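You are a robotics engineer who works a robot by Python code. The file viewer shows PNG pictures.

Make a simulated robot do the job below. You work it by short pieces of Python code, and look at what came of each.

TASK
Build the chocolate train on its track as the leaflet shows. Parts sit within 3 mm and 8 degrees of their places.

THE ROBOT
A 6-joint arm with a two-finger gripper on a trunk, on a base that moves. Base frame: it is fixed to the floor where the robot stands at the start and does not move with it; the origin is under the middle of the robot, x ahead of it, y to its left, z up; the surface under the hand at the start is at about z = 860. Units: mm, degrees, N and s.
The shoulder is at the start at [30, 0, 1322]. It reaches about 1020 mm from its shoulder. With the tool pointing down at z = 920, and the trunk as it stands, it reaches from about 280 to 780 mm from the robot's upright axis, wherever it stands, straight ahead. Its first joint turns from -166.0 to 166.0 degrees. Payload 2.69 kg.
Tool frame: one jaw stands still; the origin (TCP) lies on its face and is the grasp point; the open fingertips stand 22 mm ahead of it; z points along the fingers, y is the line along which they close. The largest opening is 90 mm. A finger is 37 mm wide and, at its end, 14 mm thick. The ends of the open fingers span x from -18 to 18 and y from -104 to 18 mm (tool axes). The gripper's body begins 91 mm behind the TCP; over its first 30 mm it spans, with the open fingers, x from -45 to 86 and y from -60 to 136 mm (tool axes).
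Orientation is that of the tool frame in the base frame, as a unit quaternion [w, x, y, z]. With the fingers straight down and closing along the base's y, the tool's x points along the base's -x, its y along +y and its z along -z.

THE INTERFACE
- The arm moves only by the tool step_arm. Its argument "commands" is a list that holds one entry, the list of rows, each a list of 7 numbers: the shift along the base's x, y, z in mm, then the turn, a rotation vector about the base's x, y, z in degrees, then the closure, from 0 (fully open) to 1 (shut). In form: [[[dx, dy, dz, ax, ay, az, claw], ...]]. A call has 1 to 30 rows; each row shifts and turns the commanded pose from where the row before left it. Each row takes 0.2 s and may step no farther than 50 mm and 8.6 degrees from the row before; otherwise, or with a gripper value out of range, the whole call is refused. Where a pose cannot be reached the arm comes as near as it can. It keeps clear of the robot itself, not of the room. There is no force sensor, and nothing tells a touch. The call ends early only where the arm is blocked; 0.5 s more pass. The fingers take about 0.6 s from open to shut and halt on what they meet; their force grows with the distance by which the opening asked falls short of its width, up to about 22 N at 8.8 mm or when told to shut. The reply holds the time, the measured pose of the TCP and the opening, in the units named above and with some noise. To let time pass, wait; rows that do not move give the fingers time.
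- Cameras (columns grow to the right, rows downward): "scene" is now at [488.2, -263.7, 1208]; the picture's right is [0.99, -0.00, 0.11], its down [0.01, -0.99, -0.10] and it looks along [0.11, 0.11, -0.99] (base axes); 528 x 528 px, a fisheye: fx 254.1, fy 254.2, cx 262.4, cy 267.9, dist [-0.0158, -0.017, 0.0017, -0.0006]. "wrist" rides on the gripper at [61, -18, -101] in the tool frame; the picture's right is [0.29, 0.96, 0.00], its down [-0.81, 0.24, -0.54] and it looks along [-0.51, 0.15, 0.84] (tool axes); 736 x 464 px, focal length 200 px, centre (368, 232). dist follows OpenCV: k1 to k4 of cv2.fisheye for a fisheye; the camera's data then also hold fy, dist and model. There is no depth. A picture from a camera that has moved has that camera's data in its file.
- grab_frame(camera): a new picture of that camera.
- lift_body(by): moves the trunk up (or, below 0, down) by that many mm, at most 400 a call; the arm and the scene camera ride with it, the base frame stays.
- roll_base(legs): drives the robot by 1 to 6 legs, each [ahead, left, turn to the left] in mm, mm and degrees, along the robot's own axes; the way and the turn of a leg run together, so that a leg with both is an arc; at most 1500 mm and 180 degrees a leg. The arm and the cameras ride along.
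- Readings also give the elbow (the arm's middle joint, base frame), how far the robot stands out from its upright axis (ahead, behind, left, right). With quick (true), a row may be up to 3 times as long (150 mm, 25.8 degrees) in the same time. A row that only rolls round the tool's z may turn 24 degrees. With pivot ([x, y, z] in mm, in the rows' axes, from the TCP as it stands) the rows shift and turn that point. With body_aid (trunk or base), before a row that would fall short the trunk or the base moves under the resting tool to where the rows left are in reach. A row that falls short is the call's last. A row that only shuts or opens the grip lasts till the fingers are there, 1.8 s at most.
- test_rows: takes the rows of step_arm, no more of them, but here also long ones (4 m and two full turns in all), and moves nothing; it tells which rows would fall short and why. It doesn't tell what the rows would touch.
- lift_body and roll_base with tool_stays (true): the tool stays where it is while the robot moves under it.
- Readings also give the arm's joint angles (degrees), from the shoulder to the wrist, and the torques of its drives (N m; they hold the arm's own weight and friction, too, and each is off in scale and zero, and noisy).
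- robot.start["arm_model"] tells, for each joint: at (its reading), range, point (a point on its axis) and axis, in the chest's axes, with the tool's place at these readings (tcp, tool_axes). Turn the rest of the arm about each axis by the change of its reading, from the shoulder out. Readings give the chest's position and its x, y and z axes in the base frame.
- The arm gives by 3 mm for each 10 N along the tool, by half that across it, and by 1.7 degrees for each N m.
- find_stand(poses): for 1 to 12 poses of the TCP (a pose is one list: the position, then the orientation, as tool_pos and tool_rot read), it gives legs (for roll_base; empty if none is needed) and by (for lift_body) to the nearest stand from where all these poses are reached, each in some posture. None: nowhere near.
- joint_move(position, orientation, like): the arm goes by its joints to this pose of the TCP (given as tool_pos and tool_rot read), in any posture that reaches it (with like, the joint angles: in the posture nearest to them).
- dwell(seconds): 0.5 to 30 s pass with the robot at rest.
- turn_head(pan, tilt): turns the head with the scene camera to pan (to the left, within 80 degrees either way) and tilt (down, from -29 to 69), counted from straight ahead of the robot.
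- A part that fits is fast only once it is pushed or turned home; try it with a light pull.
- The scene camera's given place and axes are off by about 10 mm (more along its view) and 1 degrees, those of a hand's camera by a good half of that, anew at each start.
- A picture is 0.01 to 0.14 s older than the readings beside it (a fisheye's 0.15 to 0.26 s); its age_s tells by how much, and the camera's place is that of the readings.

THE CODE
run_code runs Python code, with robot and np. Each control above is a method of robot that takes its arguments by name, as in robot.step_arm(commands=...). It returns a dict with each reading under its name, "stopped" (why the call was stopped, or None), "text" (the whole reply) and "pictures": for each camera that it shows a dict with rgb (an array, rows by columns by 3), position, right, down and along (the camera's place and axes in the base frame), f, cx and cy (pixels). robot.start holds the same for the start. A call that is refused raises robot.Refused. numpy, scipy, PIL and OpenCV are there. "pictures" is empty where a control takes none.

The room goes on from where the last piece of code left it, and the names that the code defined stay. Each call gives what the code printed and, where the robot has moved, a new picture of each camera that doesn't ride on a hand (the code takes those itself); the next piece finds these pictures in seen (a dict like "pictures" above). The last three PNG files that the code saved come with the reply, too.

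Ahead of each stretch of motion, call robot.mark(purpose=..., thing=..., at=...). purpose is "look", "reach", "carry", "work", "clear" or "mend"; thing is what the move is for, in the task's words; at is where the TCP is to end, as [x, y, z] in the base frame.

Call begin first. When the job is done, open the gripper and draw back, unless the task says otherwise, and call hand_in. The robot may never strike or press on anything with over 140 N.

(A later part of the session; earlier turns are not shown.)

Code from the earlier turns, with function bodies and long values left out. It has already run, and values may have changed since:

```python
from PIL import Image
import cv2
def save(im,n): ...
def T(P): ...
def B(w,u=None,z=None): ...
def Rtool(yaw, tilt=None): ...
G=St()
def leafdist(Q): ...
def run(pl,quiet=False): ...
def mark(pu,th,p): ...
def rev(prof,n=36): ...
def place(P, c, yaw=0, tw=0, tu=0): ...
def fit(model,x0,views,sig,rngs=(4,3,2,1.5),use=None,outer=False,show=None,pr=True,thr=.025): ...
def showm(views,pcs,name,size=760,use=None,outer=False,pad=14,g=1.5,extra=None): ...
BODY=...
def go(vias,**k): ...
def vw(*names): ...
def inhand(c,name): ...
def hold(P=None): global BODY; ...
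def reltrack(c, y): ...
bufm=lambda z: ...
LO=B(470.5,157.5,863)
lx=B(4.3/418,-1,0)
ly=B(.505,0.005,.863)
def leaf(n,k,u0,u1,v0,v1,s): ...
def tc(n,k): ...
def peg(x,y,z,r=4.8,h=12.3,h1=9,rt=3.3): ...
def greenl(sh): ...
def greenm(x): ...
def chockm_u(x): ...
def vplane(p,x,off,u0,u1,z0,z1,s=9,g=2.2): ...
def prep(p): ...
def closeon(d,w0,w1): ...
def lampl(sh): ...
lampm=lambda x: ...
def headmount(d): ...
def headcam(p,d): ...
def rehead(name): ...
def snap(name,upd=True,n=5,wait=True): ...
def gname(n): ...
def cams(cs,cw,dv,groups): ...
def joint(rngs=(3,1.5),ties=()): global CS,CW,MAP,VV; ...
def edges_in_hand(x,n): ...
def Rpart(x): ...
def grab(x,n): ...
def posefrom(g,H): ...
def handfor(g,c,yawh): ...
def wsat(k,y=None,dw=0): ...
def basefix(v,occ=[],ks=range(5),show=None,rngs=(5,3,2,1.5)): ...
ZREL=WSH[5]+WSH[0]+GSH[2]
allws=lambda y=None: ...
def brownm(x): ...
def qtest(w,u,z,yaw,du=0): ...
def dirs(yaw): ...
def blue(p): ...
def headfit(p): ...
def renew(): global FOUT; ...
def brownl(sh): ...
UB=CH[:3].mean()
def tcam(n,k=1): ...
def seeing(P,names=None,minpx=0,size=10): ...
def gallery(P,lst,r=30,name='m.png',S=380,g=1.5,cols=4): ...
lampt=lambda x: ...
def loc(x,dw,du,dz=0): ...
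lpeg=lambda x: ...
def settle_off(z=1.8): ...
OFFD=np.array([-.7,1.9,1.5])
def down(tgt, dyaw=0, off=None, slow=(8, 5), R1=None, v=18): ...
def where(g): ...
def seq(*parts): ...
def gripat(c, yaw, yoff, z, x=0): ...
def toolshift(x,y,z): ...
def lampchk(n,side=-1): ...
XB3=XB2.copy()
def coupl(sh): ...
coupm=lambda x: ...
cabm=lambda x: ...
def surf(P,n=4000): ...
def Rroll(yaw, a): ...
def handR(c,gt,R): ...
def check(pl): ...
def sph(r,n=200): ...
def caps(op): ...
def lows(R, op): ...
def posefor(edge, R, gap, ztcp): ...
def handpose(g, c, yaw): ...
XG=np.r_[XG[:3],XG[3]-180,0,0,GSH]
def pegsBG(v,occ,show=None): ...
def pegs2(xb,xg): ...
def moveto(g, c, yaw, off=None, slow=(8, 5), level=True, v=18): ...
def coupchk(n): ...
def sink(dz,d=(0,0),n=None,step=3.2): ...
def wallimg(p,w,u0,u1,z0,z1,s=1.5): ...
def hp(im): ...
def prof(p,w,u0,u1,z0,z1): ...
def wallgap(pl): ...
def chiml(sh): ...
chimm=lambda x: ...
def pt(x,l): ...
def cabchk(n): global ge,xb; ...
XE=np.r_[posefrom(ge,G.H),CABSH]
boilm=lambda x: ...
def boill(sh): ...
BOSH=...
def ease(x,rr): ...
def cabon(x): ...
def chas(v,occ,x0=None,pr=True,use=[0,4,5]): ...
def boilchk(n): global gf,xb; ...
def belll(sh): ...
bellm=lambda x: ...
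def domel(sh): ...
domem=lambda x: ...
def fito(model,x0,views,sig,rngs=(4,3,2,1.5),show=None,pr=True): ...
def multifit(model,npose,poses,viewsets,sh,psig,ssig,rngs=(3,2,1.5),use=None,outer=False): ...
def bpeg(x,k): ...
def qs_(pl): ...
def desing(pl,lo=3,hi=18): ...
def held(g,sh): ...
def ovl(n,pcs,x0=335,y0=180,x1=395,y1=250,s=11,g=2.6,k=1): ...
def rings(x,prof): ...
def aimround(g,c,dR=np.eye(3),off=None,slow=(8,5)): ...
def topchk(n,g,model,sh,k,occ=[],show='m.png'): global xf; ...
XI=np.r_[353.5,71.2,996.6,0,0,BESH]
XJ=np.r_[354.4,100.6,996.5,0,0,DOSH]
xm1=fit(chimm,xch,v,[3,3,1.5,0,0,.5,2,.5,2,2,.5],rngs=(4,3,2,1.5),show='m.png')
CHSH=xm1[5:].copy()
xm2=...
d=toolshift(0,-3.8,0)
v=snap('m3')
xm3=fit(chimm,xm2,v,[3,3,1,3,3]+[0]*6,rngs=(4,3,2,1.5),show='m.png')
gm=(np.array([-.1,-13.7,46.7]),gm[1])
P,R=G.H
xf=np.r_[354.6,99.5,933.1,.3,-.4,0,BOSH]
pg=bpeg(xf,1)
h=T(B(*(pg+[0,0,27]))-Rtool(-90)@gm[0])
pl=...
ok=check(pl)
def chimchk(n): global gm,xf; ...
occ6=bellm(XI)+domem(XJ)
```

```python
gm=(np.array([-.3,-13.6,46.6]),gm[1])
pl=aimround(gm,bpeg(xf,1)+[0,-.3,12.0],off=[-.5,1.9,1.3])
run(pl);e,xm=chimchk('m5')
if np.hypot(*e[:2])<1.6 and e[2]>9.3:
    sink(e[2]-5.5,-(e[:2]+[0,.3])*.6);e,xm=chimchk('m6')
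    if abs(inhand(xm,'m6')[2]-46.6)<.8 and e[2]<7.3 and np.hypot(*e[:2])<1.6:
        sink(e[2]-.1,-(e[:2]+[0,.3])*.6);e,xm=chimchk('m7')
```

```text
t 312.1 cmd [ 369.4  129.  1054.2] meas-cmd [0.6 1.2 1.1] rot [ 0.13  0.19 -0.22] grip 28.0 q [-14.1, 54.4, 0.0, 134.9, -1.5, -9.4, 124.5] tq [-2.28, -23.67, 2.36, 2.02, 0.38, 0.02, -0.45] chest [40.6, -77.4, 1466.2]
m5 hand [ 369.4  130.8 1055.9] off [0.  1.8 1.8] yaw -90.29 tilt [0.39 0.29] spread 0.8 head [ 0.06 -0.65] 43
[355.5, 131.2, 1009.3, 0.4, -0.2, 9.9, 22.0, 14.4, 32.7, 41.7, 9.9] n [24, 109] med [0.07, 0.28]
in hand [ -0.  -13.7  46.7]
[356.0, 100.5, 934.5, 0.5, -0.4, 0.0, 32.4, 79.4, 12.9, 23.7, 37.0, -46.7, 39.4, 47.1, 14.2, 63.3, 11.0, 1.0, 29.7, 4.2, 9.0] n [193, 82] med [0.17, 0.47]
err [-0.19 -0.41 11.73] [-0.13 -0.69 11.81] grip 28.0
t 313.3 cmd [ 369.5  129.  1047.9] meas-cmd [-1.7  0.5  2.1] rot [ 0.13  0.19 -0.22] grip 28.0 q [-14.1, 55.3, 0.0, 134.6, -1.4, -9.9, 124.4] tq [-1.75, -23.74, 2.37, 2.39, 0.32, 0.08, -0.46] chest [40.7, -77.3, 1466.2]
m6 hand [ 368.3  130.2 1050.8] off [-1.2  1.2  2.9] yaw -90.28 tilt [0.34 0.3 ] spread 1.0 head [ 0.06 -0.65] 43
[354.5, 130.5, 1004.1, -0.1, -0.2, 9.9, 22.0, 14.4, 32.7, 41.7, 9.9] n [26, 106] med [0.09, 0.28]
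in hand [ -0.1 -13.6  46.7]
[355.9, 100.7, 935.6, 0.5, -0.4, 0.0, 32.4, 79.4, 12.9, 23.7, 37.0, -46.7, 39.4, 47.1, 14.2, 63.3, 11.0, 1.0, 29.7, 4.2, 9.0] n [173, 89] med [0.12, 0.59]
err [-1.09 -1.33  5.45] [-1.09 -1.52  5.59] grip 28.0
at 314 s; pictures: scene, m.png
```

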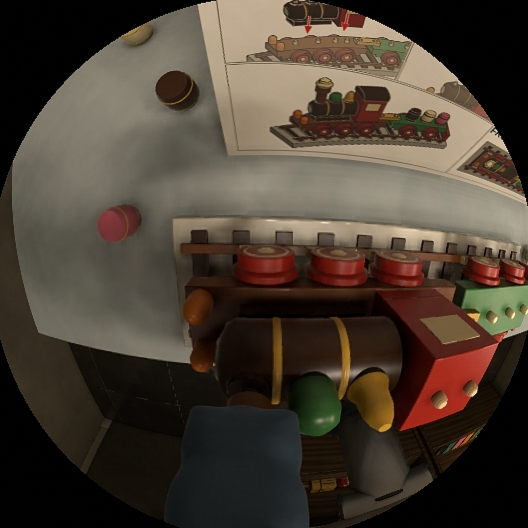

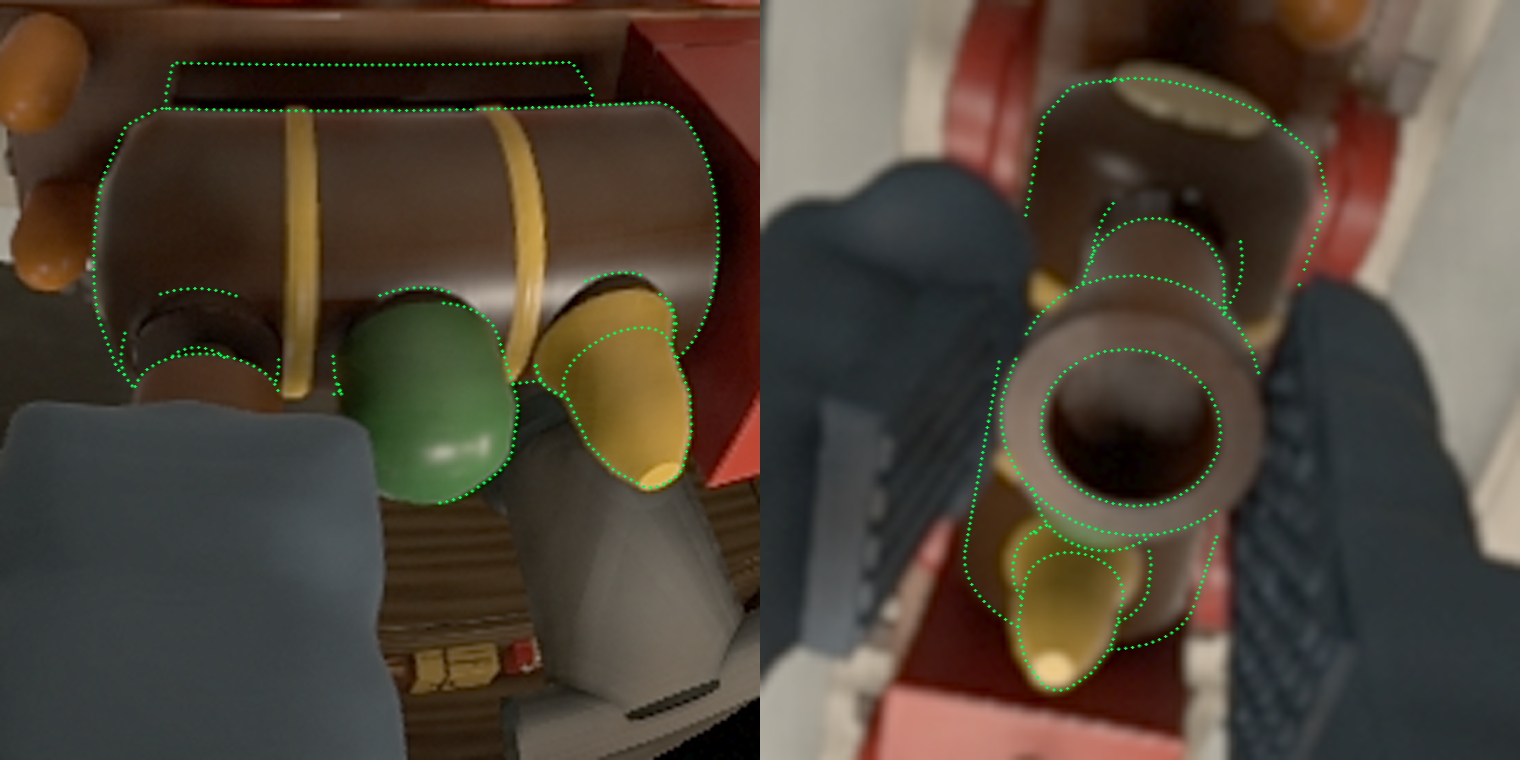

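```python
XF3=np.r_[354.5,99.4,933.0,.3,-.3,0,BOSH]
def boilfix(v,occ):
    y=basefix(v,occ=brownm(XB3)+cabm(XE)+boilm(XF3)+greenm(XG)+occ,rngs=(3,2,1.5))
    x0=XF3.copy();x0[2]=y[2]+ZREL+.7
    return fit(lambda z:boilm(z)+cabm(XE)+occ,x0,v,[2,2,0,1,0,0]+[0]*15,rngs=(3,2,1.5),use=range(5),pr=False),y
def chimchk(n,new=True):
    global xf
    v=snap(n) if new else vw(n);x=fit(lambda y:chimm(y)+occ6,held(gm,CHSH),v,[2,2,.3,2,2]+[0]*6,rngs=(3,2,1.5),use=range(3),pr=False);print('in hand',inhand(x,n).round(1))
    xf,y=boilfix(v,chimm(x)+occ6)
    showm(v,boilm(xf)+chimm(x)+occ6,'m.png');e=x[:3]-bpeg(xf,1);print(xf[:4].round(1),'err',e.round(2),'vs track',(reltrack(x,y)-[0,UB+25.88+.97+29.7,ZREL+63.3]).round(2),'grip',G.r['grip_width']);return e,x
e,xm=chimchk('m6',False)
```

```text
in hand [ -0.1 -13.6  46.7]
track seen at [ 0.1   0.54  1.46 -0.02]
[355.   99.8 934.1   0.3] err [-0.39 -0.3   6.84] vs track [-0.17  1.94  7.39] grip 28.0
at 314 s; pictures: m.png
```

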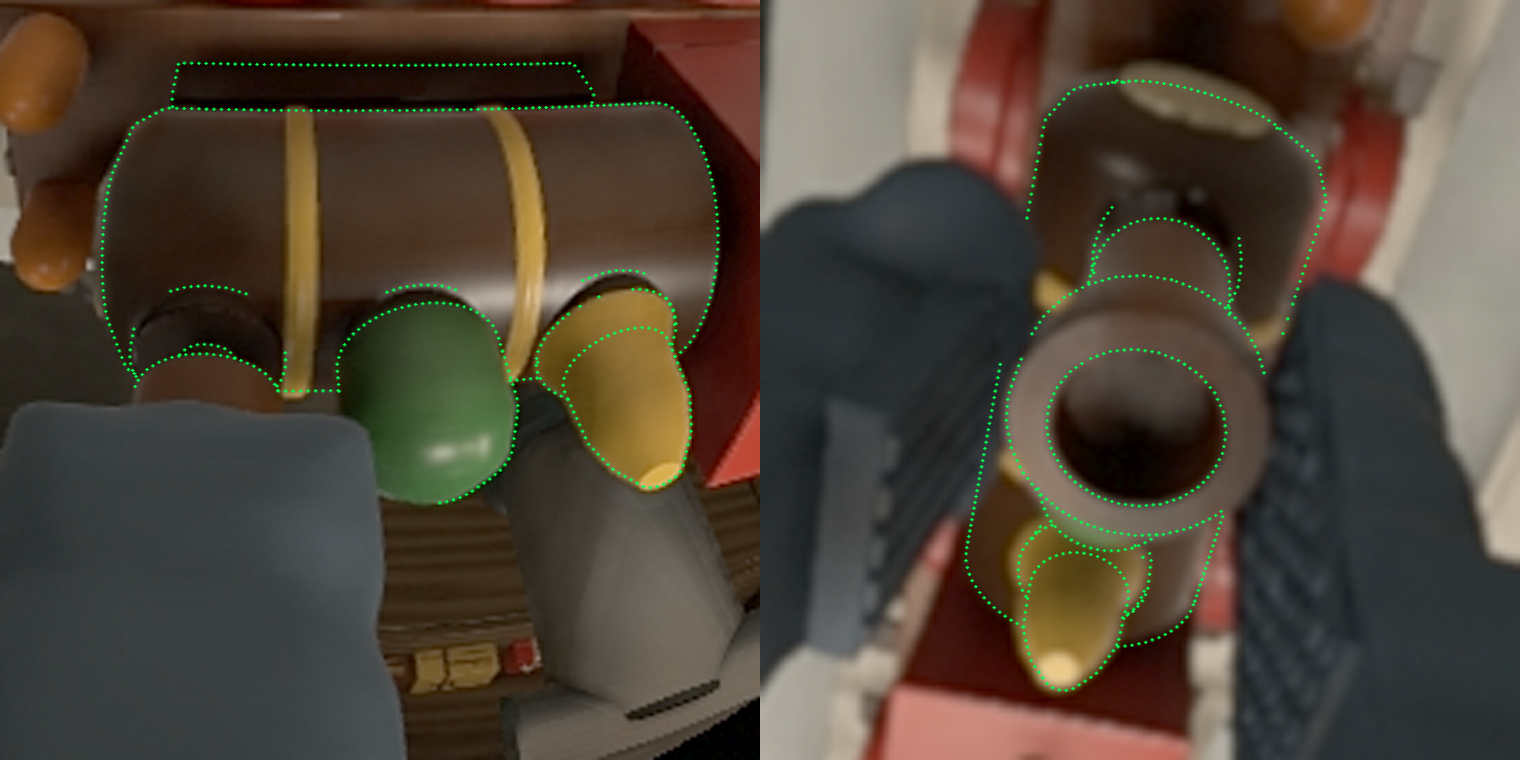

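```python
import inspect
p=T(G.H[0]);mark('carry','chimney',(p[0]+.2,p[1]-.2,p[2]-7))
sink(7,(0.2,-0.2));e,x=chimchk('m7')
```

```text
t 314.7 cmd [ 369.7  128.8 1040.9] meas-cmd [-0.1  1.7  0.1] rot [ 0.13  0.19 -0.22] grip 28.0 q [-14.1, 56.6, 0.0, 133.8, -1.4, -10.5, 124.4] tq [-1.48, -23.98, 2.51, 2.06, 0.19, -0.05, -0.41] chest [40.5, -77.3, 1466.1]
m7 hand [ 369.6  130.5 1042.1] off [-0.2  1.6  1.1] yaw -90.26 tilt [0.36 0.23] spread 0.6 head [ 0.06 -0.65] 42
in hand [ -0.  -14.   46.8]
track seen at [0.88 0.46 0.85 0.03]
[355.9  99.8 933.5  -0.1] err [-0.57 -0.   -1.35] vs track [-0.07  2.33 -0.8 ] grip 28.0
at 315 s; pictures: scene, m.png
```

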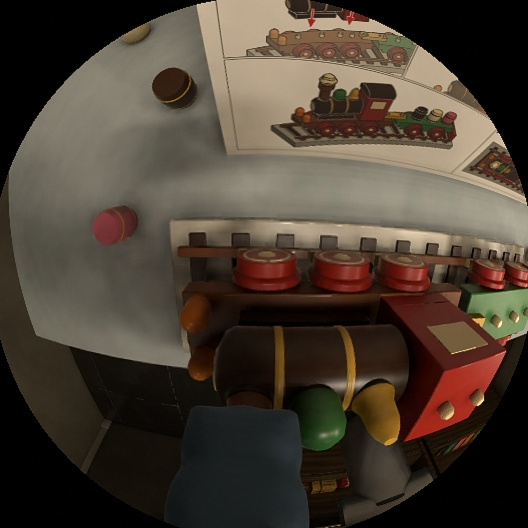

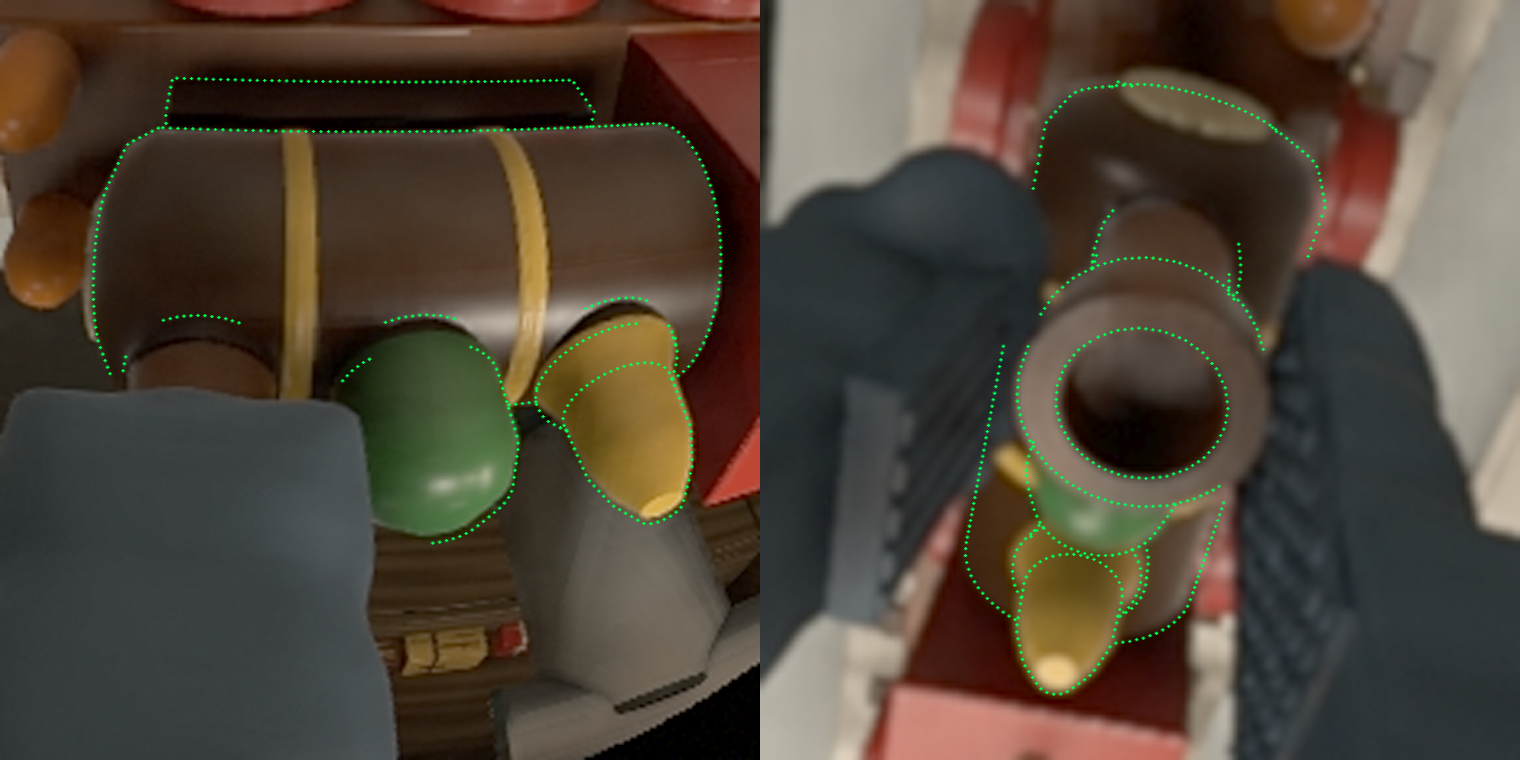

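```python
PS=(399,-277,878)
L=seeing(PS);print(L[:24])
gallery(PS,L[:16],r=30,name='m.png')
```

```text
[(128, 'l9', 1), (132, 'l8', 1), (175, 'n1', 0), (188, 'g12', 0), (189, 'g11', 0), (194, 'g10', 0), (199, 'n2', 0), (204, 'd4', 1), (204, 'g9', 0), (226, 'h4', 1), (232, 'n1', 1), (236, 'n2', 1), (243, 'd3', 1), (265, 'h3', 1), (268, 'c9', 0), (277, 'g12', 1), (278, 'g11', 1), (279, 'c8', 0), (284, 'g10', 1), (295, 'g9', 1), (357, 'c11', 1), (360, 'c10', 1), (363, 'c9', 1), (372, 'c8', 1)]
at 315 s; pictures: m.png
```

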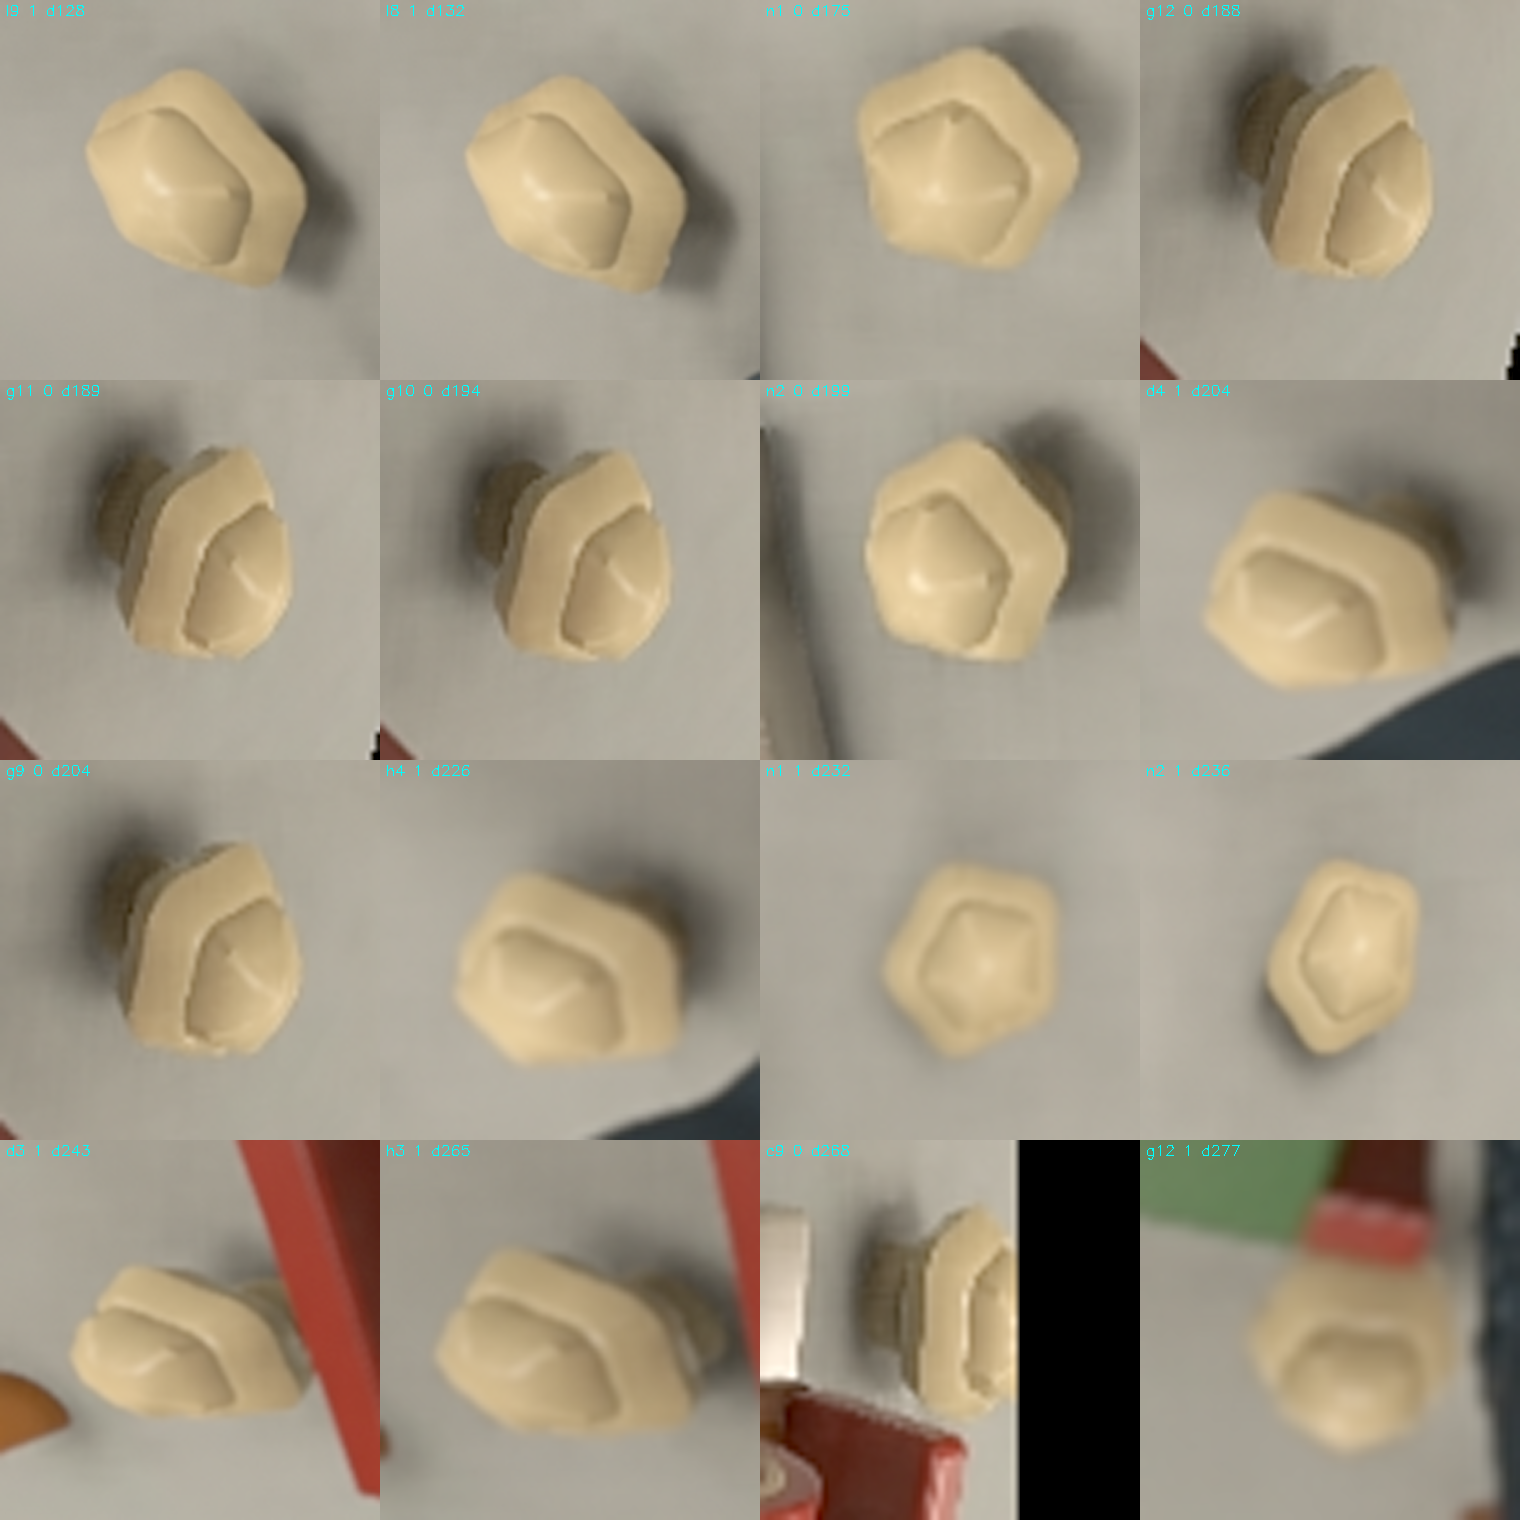

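View l0.png

```text
The path l0.png is not an absolute path, it should start with `/`. Maybe you meant /l0.png?
```

```python
import os
print(T(LO),T(lx),T(ly),os.getcwd())
a=leaf('c9',0,-20,440,-20,320,3.2);print(a.shape);save(a,'a.png')
```

```text
[470.5 157.5 863. ] [ 0.01028708 -1.          0.        ] [0.505 0.005 0.863] /workdir/runs/start0
(1088, 1472, 3)
at 315 s; pictures: a.png
```

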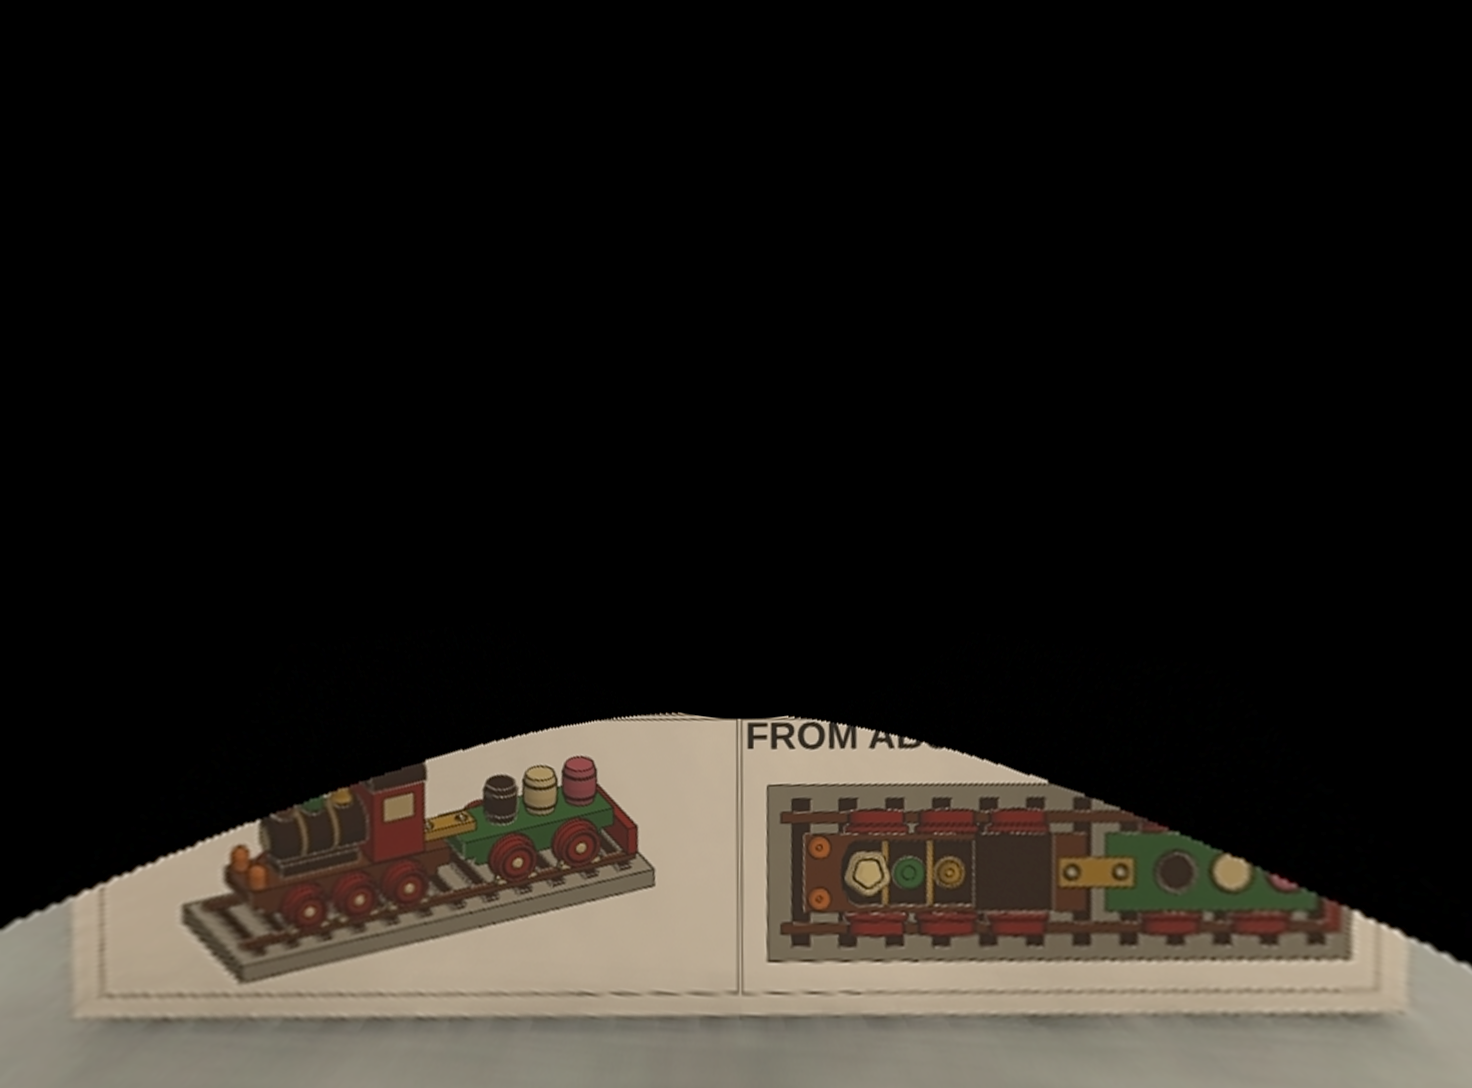

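```python
def bestleaf(u,v,n=6):
    P=T(LO+lx*u+ly*v);return seeing(P)[:n]
L1=bestleaf(251,48,8);print(L1)
ims=[]
for d,n,k in L1[:6]:
    ims.append(leaf(n,k,228,318,28,68,8))
save(np.vstack([np.hstack(ims[i:i+2]) for i in range(0,6,2)]),'a.png')
L2=bestleaf(210,200,10);print(L2)
d,n,k=L2[0]
```

```text
[(93, 'g12', 0), (94, 'g11', 0), (102, 'g10', 0), (115, 'g9', 0), (122, 'c11', 0), (127, 'c10', 0), (133, 'c9', 0), (146, 'c8', 0)]
[(154, '0', 0), (256, 'c9', 1), (261, 'c8', 1), (296, '0', 1), (296, '1', 0), (310, 'f4', 1), (327, 'j7', 1), (328, 'i10', 1), (328, 'j6', 1), (330, 'i9', 1)]
at 315 s; pictures: a.png
```

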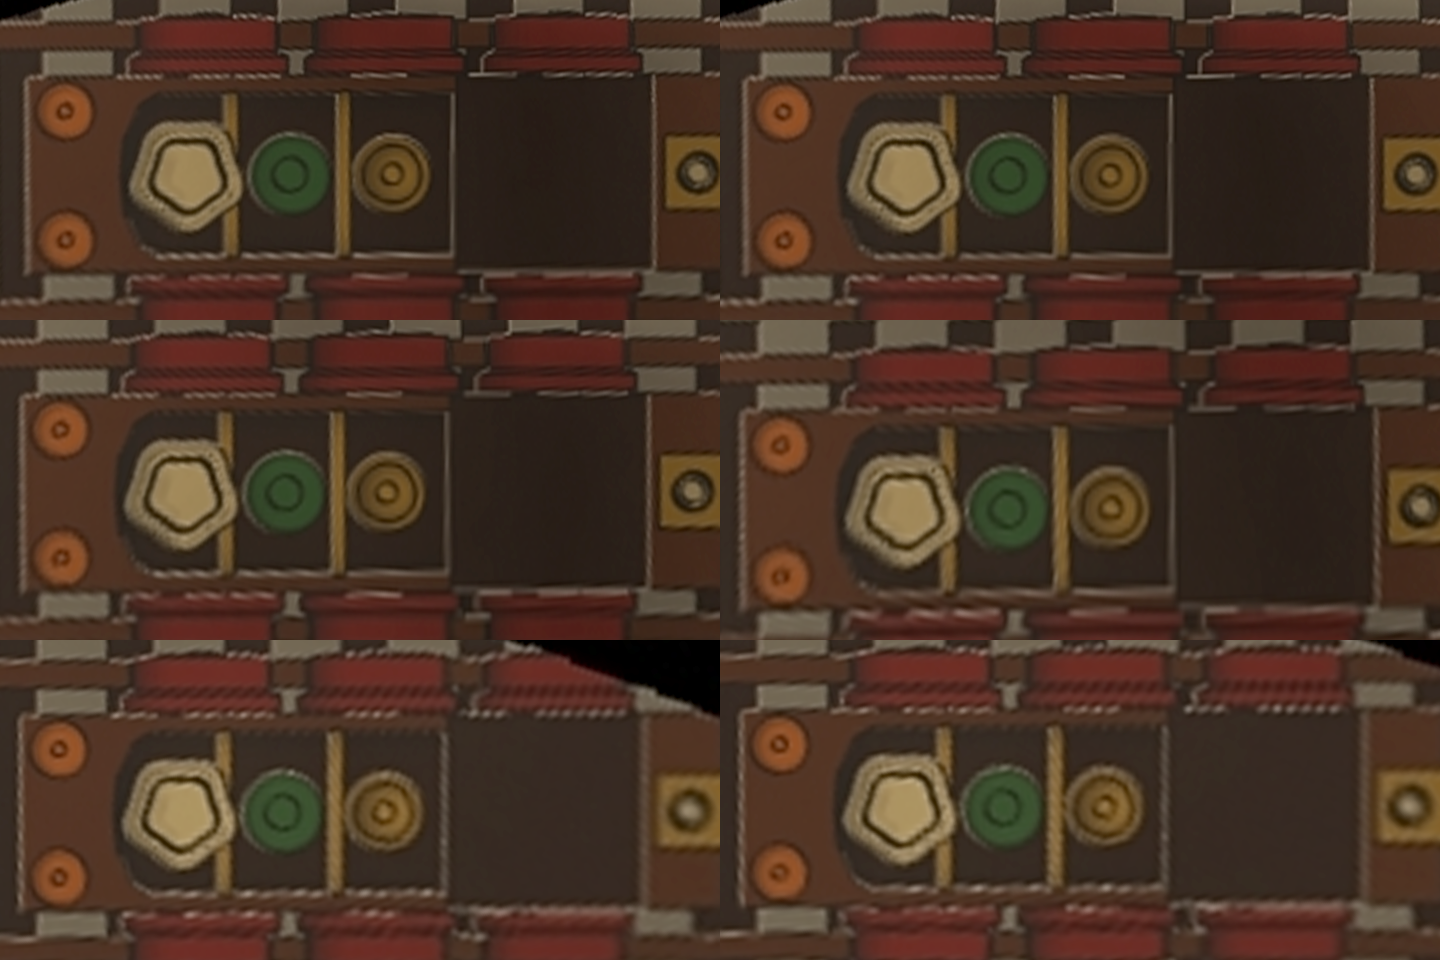

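```python
from scipy.ndimage import map_coordinates as mc
for n in ['g12','g11','g10','g9','c11','c10','c9']:
    im=leaf(n,0,238,264,34,60,20).astype(float)
    br=(im[...,0]>105)&(im[...,1]>90)&(im[...,2]>60)
    # inner dark ring: find radius of darkest point per angle about the centre
    g=cv2.GaussianBlur(im.mean(-1),(0,0),3)
    m=(cv2.GaussianBlur(im[...,1],(0,0),6)>140);lab_n,lab=cv2.connectedComponents(m.astype(np.uint8));k=lab[255,255];ys,xs=np.where(lab==k);c=np.array([xs.mean(),ys.mean()])
    for it in range(3):
        th=np.radians(np.arange(0,360,3));r=np.arange(60,115,.5)
        V=mc(g,[c[1]-np.sin(th)[:,None]*r,c[0]+np.cos(th)[:,None]*r],order=1);rr=r[V.argmin(1)]
        f1=(rr*np.exp(1j*th)).mean()*2;c=c+[f1.real,-f1.imag]
    f5=(rr*np.exp(5j*th)).mean()*2
    print(n,'r',rr.mean()/20,'amp',abs(f5)/rr.mean(),'vertex angle (image, ccw from right)',np.degrees(np.angle(f5))/5%72)
save(leaf('0',0,0,420,0,305,3.5),'a.png')
```

```text
g12 r 4.438958333333334 amp 0.061824273797043194 vertex angle (image, ccw from right) 54.37813872784199
g11 r 4.430625 amp 0.06185232501116804 vertex angle (image, ccw from right) 54.223999108632114
g10 r 4.429791666666667 amp 0.060761088317972535 vertex angle (image, ccw from right) 53.99904794246519
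g9 r 4.793541666666667 amp 0.08819777181756784 vertex angle (image, ccw from right) 47.987058084900156
c11 r 4.422291666666667 amp 0.061340092989339186 vertex angle (image, ccw from right) 53.55422175069721
c10 r 4.413125 amp 0.05953384705519101 vertex angle (image, ccw from right) 54.031322314056
c9 r 4.423958333333333 amp 0.05889254569323741 vertex angle (image, ccw from right) 54.96759648820327
at 315 s; pictures: a.png
```

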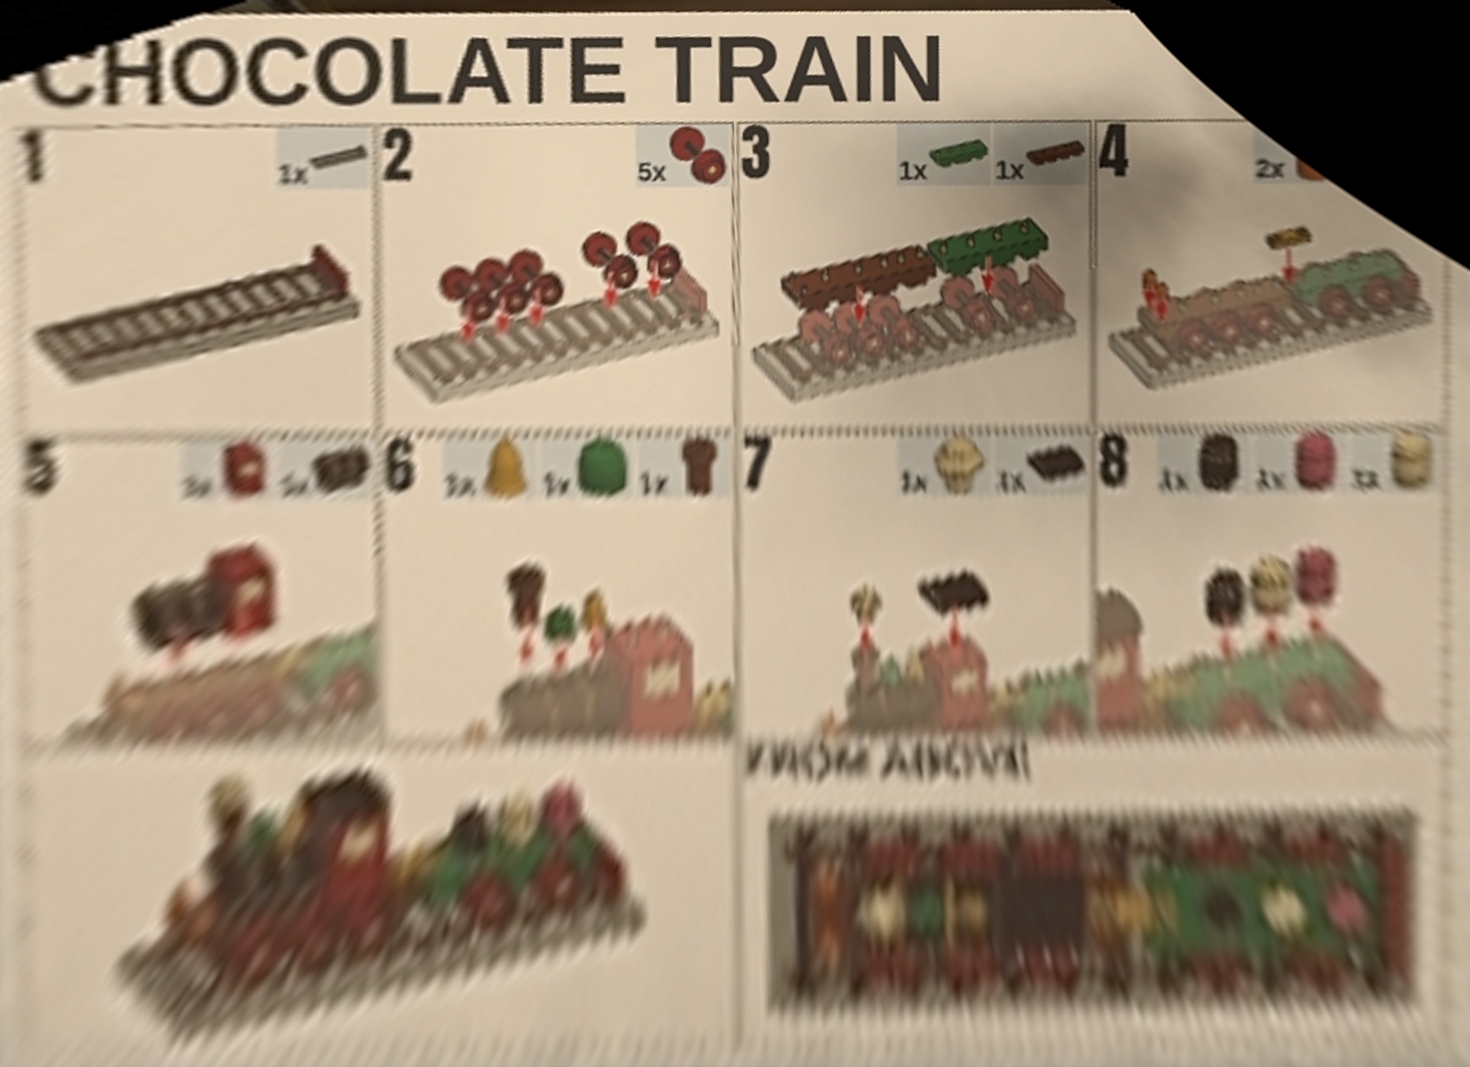

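```python
def lob(prof,a,n=40):
    th=np.arange(n)*2*np.pi/n;k=1+a*np.cos(5*th)
    return np.vstack([np.c_[r*k*np.cos(th),r*k*np.sin(th),np.full(n,h)] for r,h in prof])
def steaml(sh):
    rs,hs,r1,R,h2,R3,h3,r4,h4,r5,h5,r6,h6,h7,a=sh
    return [rev([(rs,0),(rs,hs)],28),lob([(r1,hs),(R,h2),(R3,h3),(r4,h4)],a),lob([(r4,h4),(r5,h5),(r6,h6),(.5,h7)],a)]
steamm=lambda x:[place(P,x[:3],x[3],x[4],x[5]) for P in steaml(x[6:])]
STSH=np.array([8.9,10,12,17.5,18,17.5,23,12,27,12.5,31,8,35,37,.07])
def sv(n,k): return vw(n)[k]
x0=np.r_[399,-277,858.5,20,0,0,STSH]
VS=[('l8',1),('n1',0),('g10',0),('n2',0),('d4',1),('h4',1),('n1',1),('h3',1),('c9',0)]
ims=[]
for n,k in VS[:6]:
    p=sv(n,k);
showm([sv(*a) for a in VS[:4]],steamm(x0),'m.png')
```

```text
at 315 s; pictures: m.png
```

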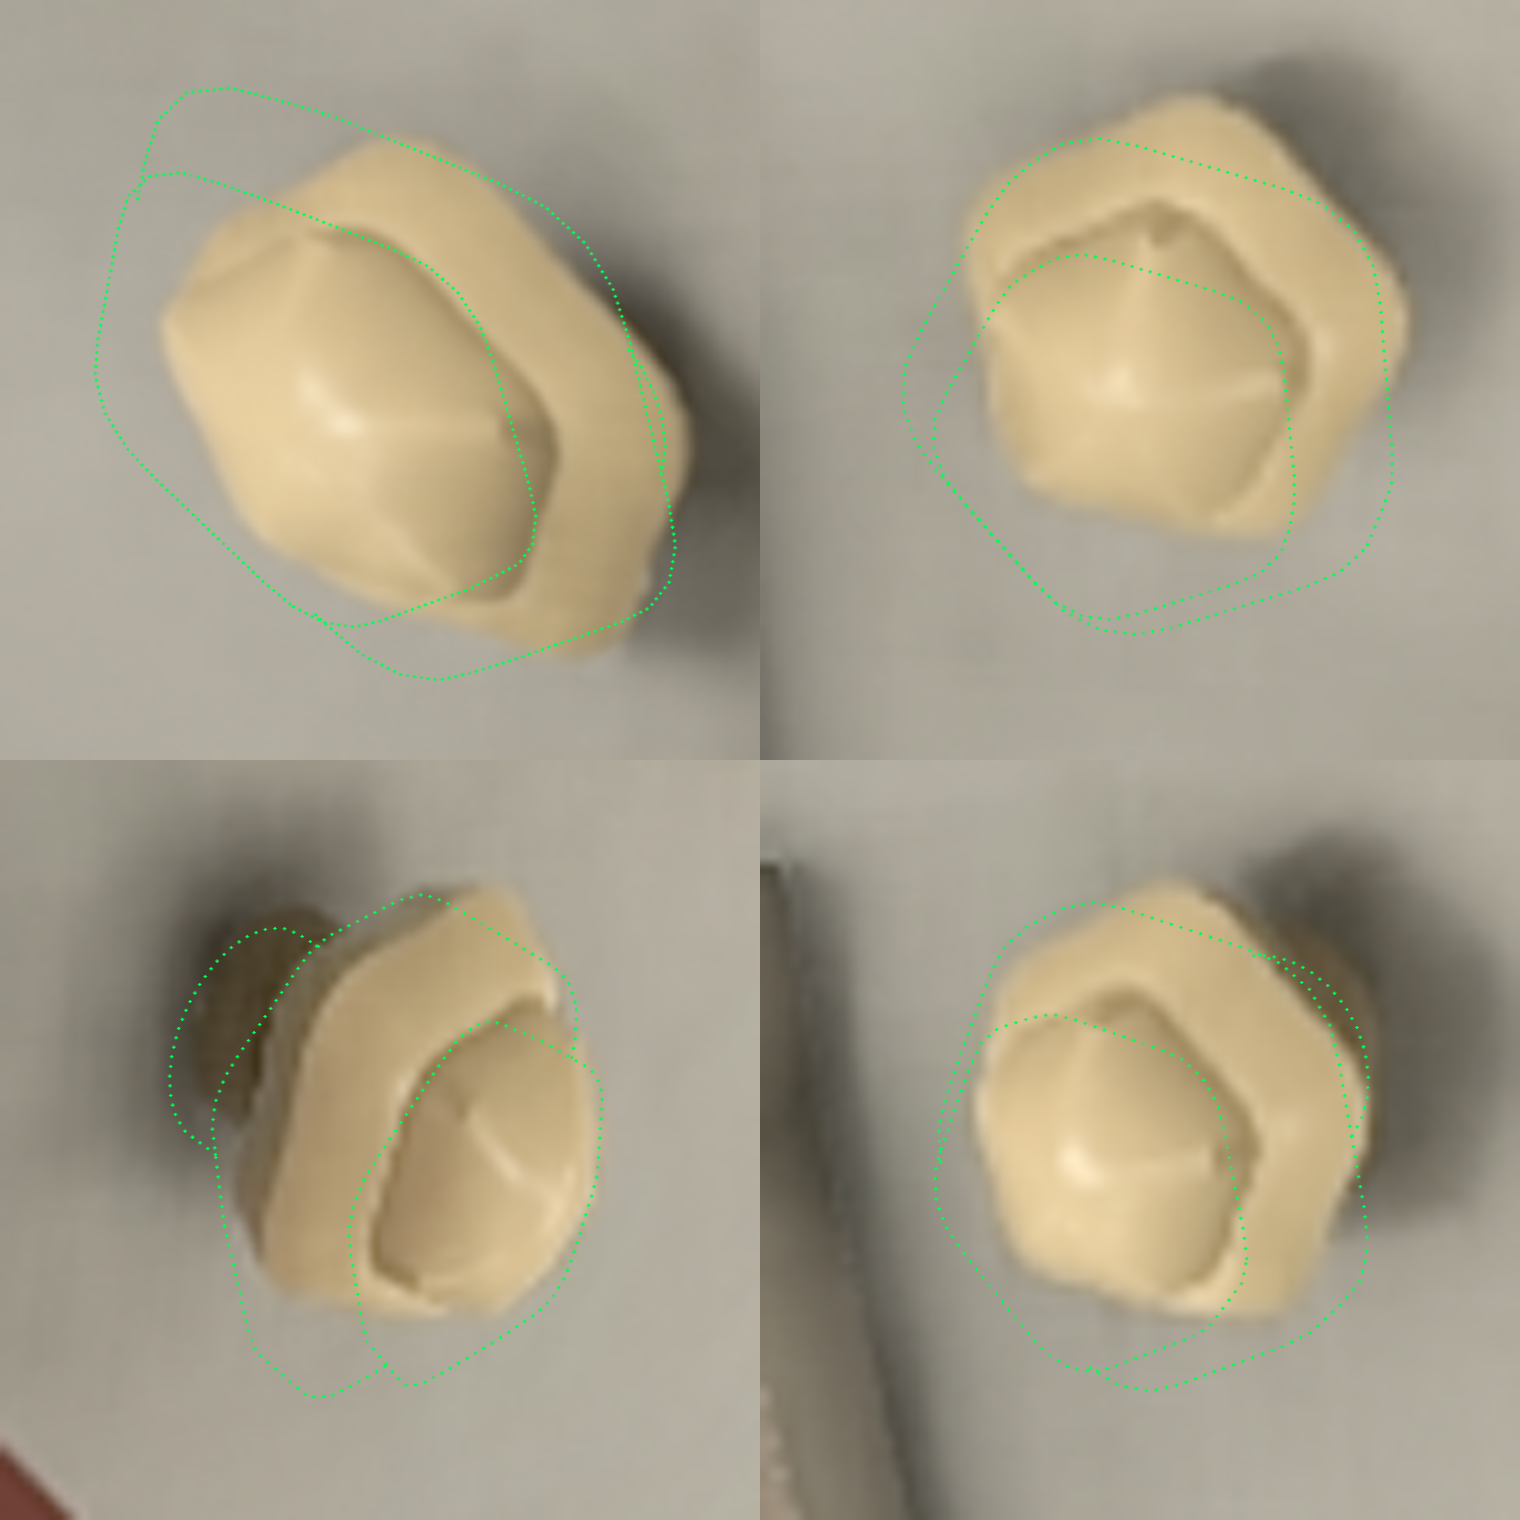

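```python
STSH=np.array([8.8,10,11,16.5,17,16.5,21,11,26,12,30,7,34,36,.07])
x0=np.r_[402,-277.5,858.5,-8,0,0,STSH]
vs=[sv(*a) for a in VS]
x=fit(steamm,x0,vs[:7],[3,3,0,10,0,0]+[0]*15,rngs=(5,4,3,2))
x=fit(steamm,x,vs[:7],[3,3,0,10,0,0]+[.5,1.5,2,2,2,2,2,2,2,2,2,2,2,2,.03],rngs=(3,2,2,1.5))
ps,sh=multifit(steamm,6,[x[:6]]*len(vs),[[v] for v in vs],x[6:],[1,1,.3,2,0,0],[.5,1.5,2,2,2,2,2,2,2,2,2,2,2,2,.03])
def showmulti(model,ps,sh,vs,name,size=500,cols=3,**k):
    ims=[]
    for p,v in zip(ps,vs):
        showm([v],model(np.r_[p,sh]),'tmp_.png',size=size,**k);ims.append(np.array(Image.open('tmp_.png'))[...,:3])
    os.remove('tmp_.png')
    while len(ims)%cols: ims.append(np.zeros_like(ims[0]))
    save(np.vstack([np.hstack(ims[i:i+cols]) for i in range(0,len(ims),cols)]),name)
from PIL import Image
showmulti(steamm,ps,sh,vs,'m.png',pad=8)
```

```text
[401.6, -278.2, 858.5, -6.1, 0.0, 0.0, 8.8, 10.0, 11.0, 16.5, 17.0, 16.5, 21.0, 11.0, 26.0, 12.0, 30.0, 7.0, 34.0, 36.0, 0.1] n [174, 94, 107, 105, 83, 82, 84] med [0.65, 0.74, 0.38, 0.76, 0.53, 0.48, 0.6]
[401.6, -278.2, 858.5, -12.3, 0.0, 0.0, 8.1, 11.6, 11.8, 15.7, 18.7, 15.5, 20.8, 10.3, 25.8, 12.0, 29.4, 3.7, 36.3, 36.0, 0.1] n [205, 84, 99, 100, 86, 90, 80] med [0.17, 0.61, 0.21, 0.48, 0.42, 0.49, 0.51]
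[[402.2, -278.3, 860.1, -12.3, 0.0, 0.0], [403.5, -278.5, 858.3, -13.2, 0.0, 0.0], [402.5, -274.9, 860.9, -12.8, 0.0, 0.0], [401.7, -278.8, 858.2, -13.6, 0.0, 0.0], [402.2, -276.9, 858.3, -12.7, 0.0, 0.0], [402.7, -277.3, 858.7, -12.8, 0.0, 0.0], [403.8, -277.2, 858.5, -12.7, 0.0, 0.0], [402.0, -277.5, 858.4, -13.4, 0.0, 0.0], [402.2, -280.2, 858.7, -12.2, 0.0, 0.0]] [8.23, 9.07, 7.87, 15.79, 18.8, 14.71, 22.01, 10.75, 26.28, 11.44, 29.32, 5.49, 34.94, 36.0, 0.07]
at 315 s; pictures: m.png
```

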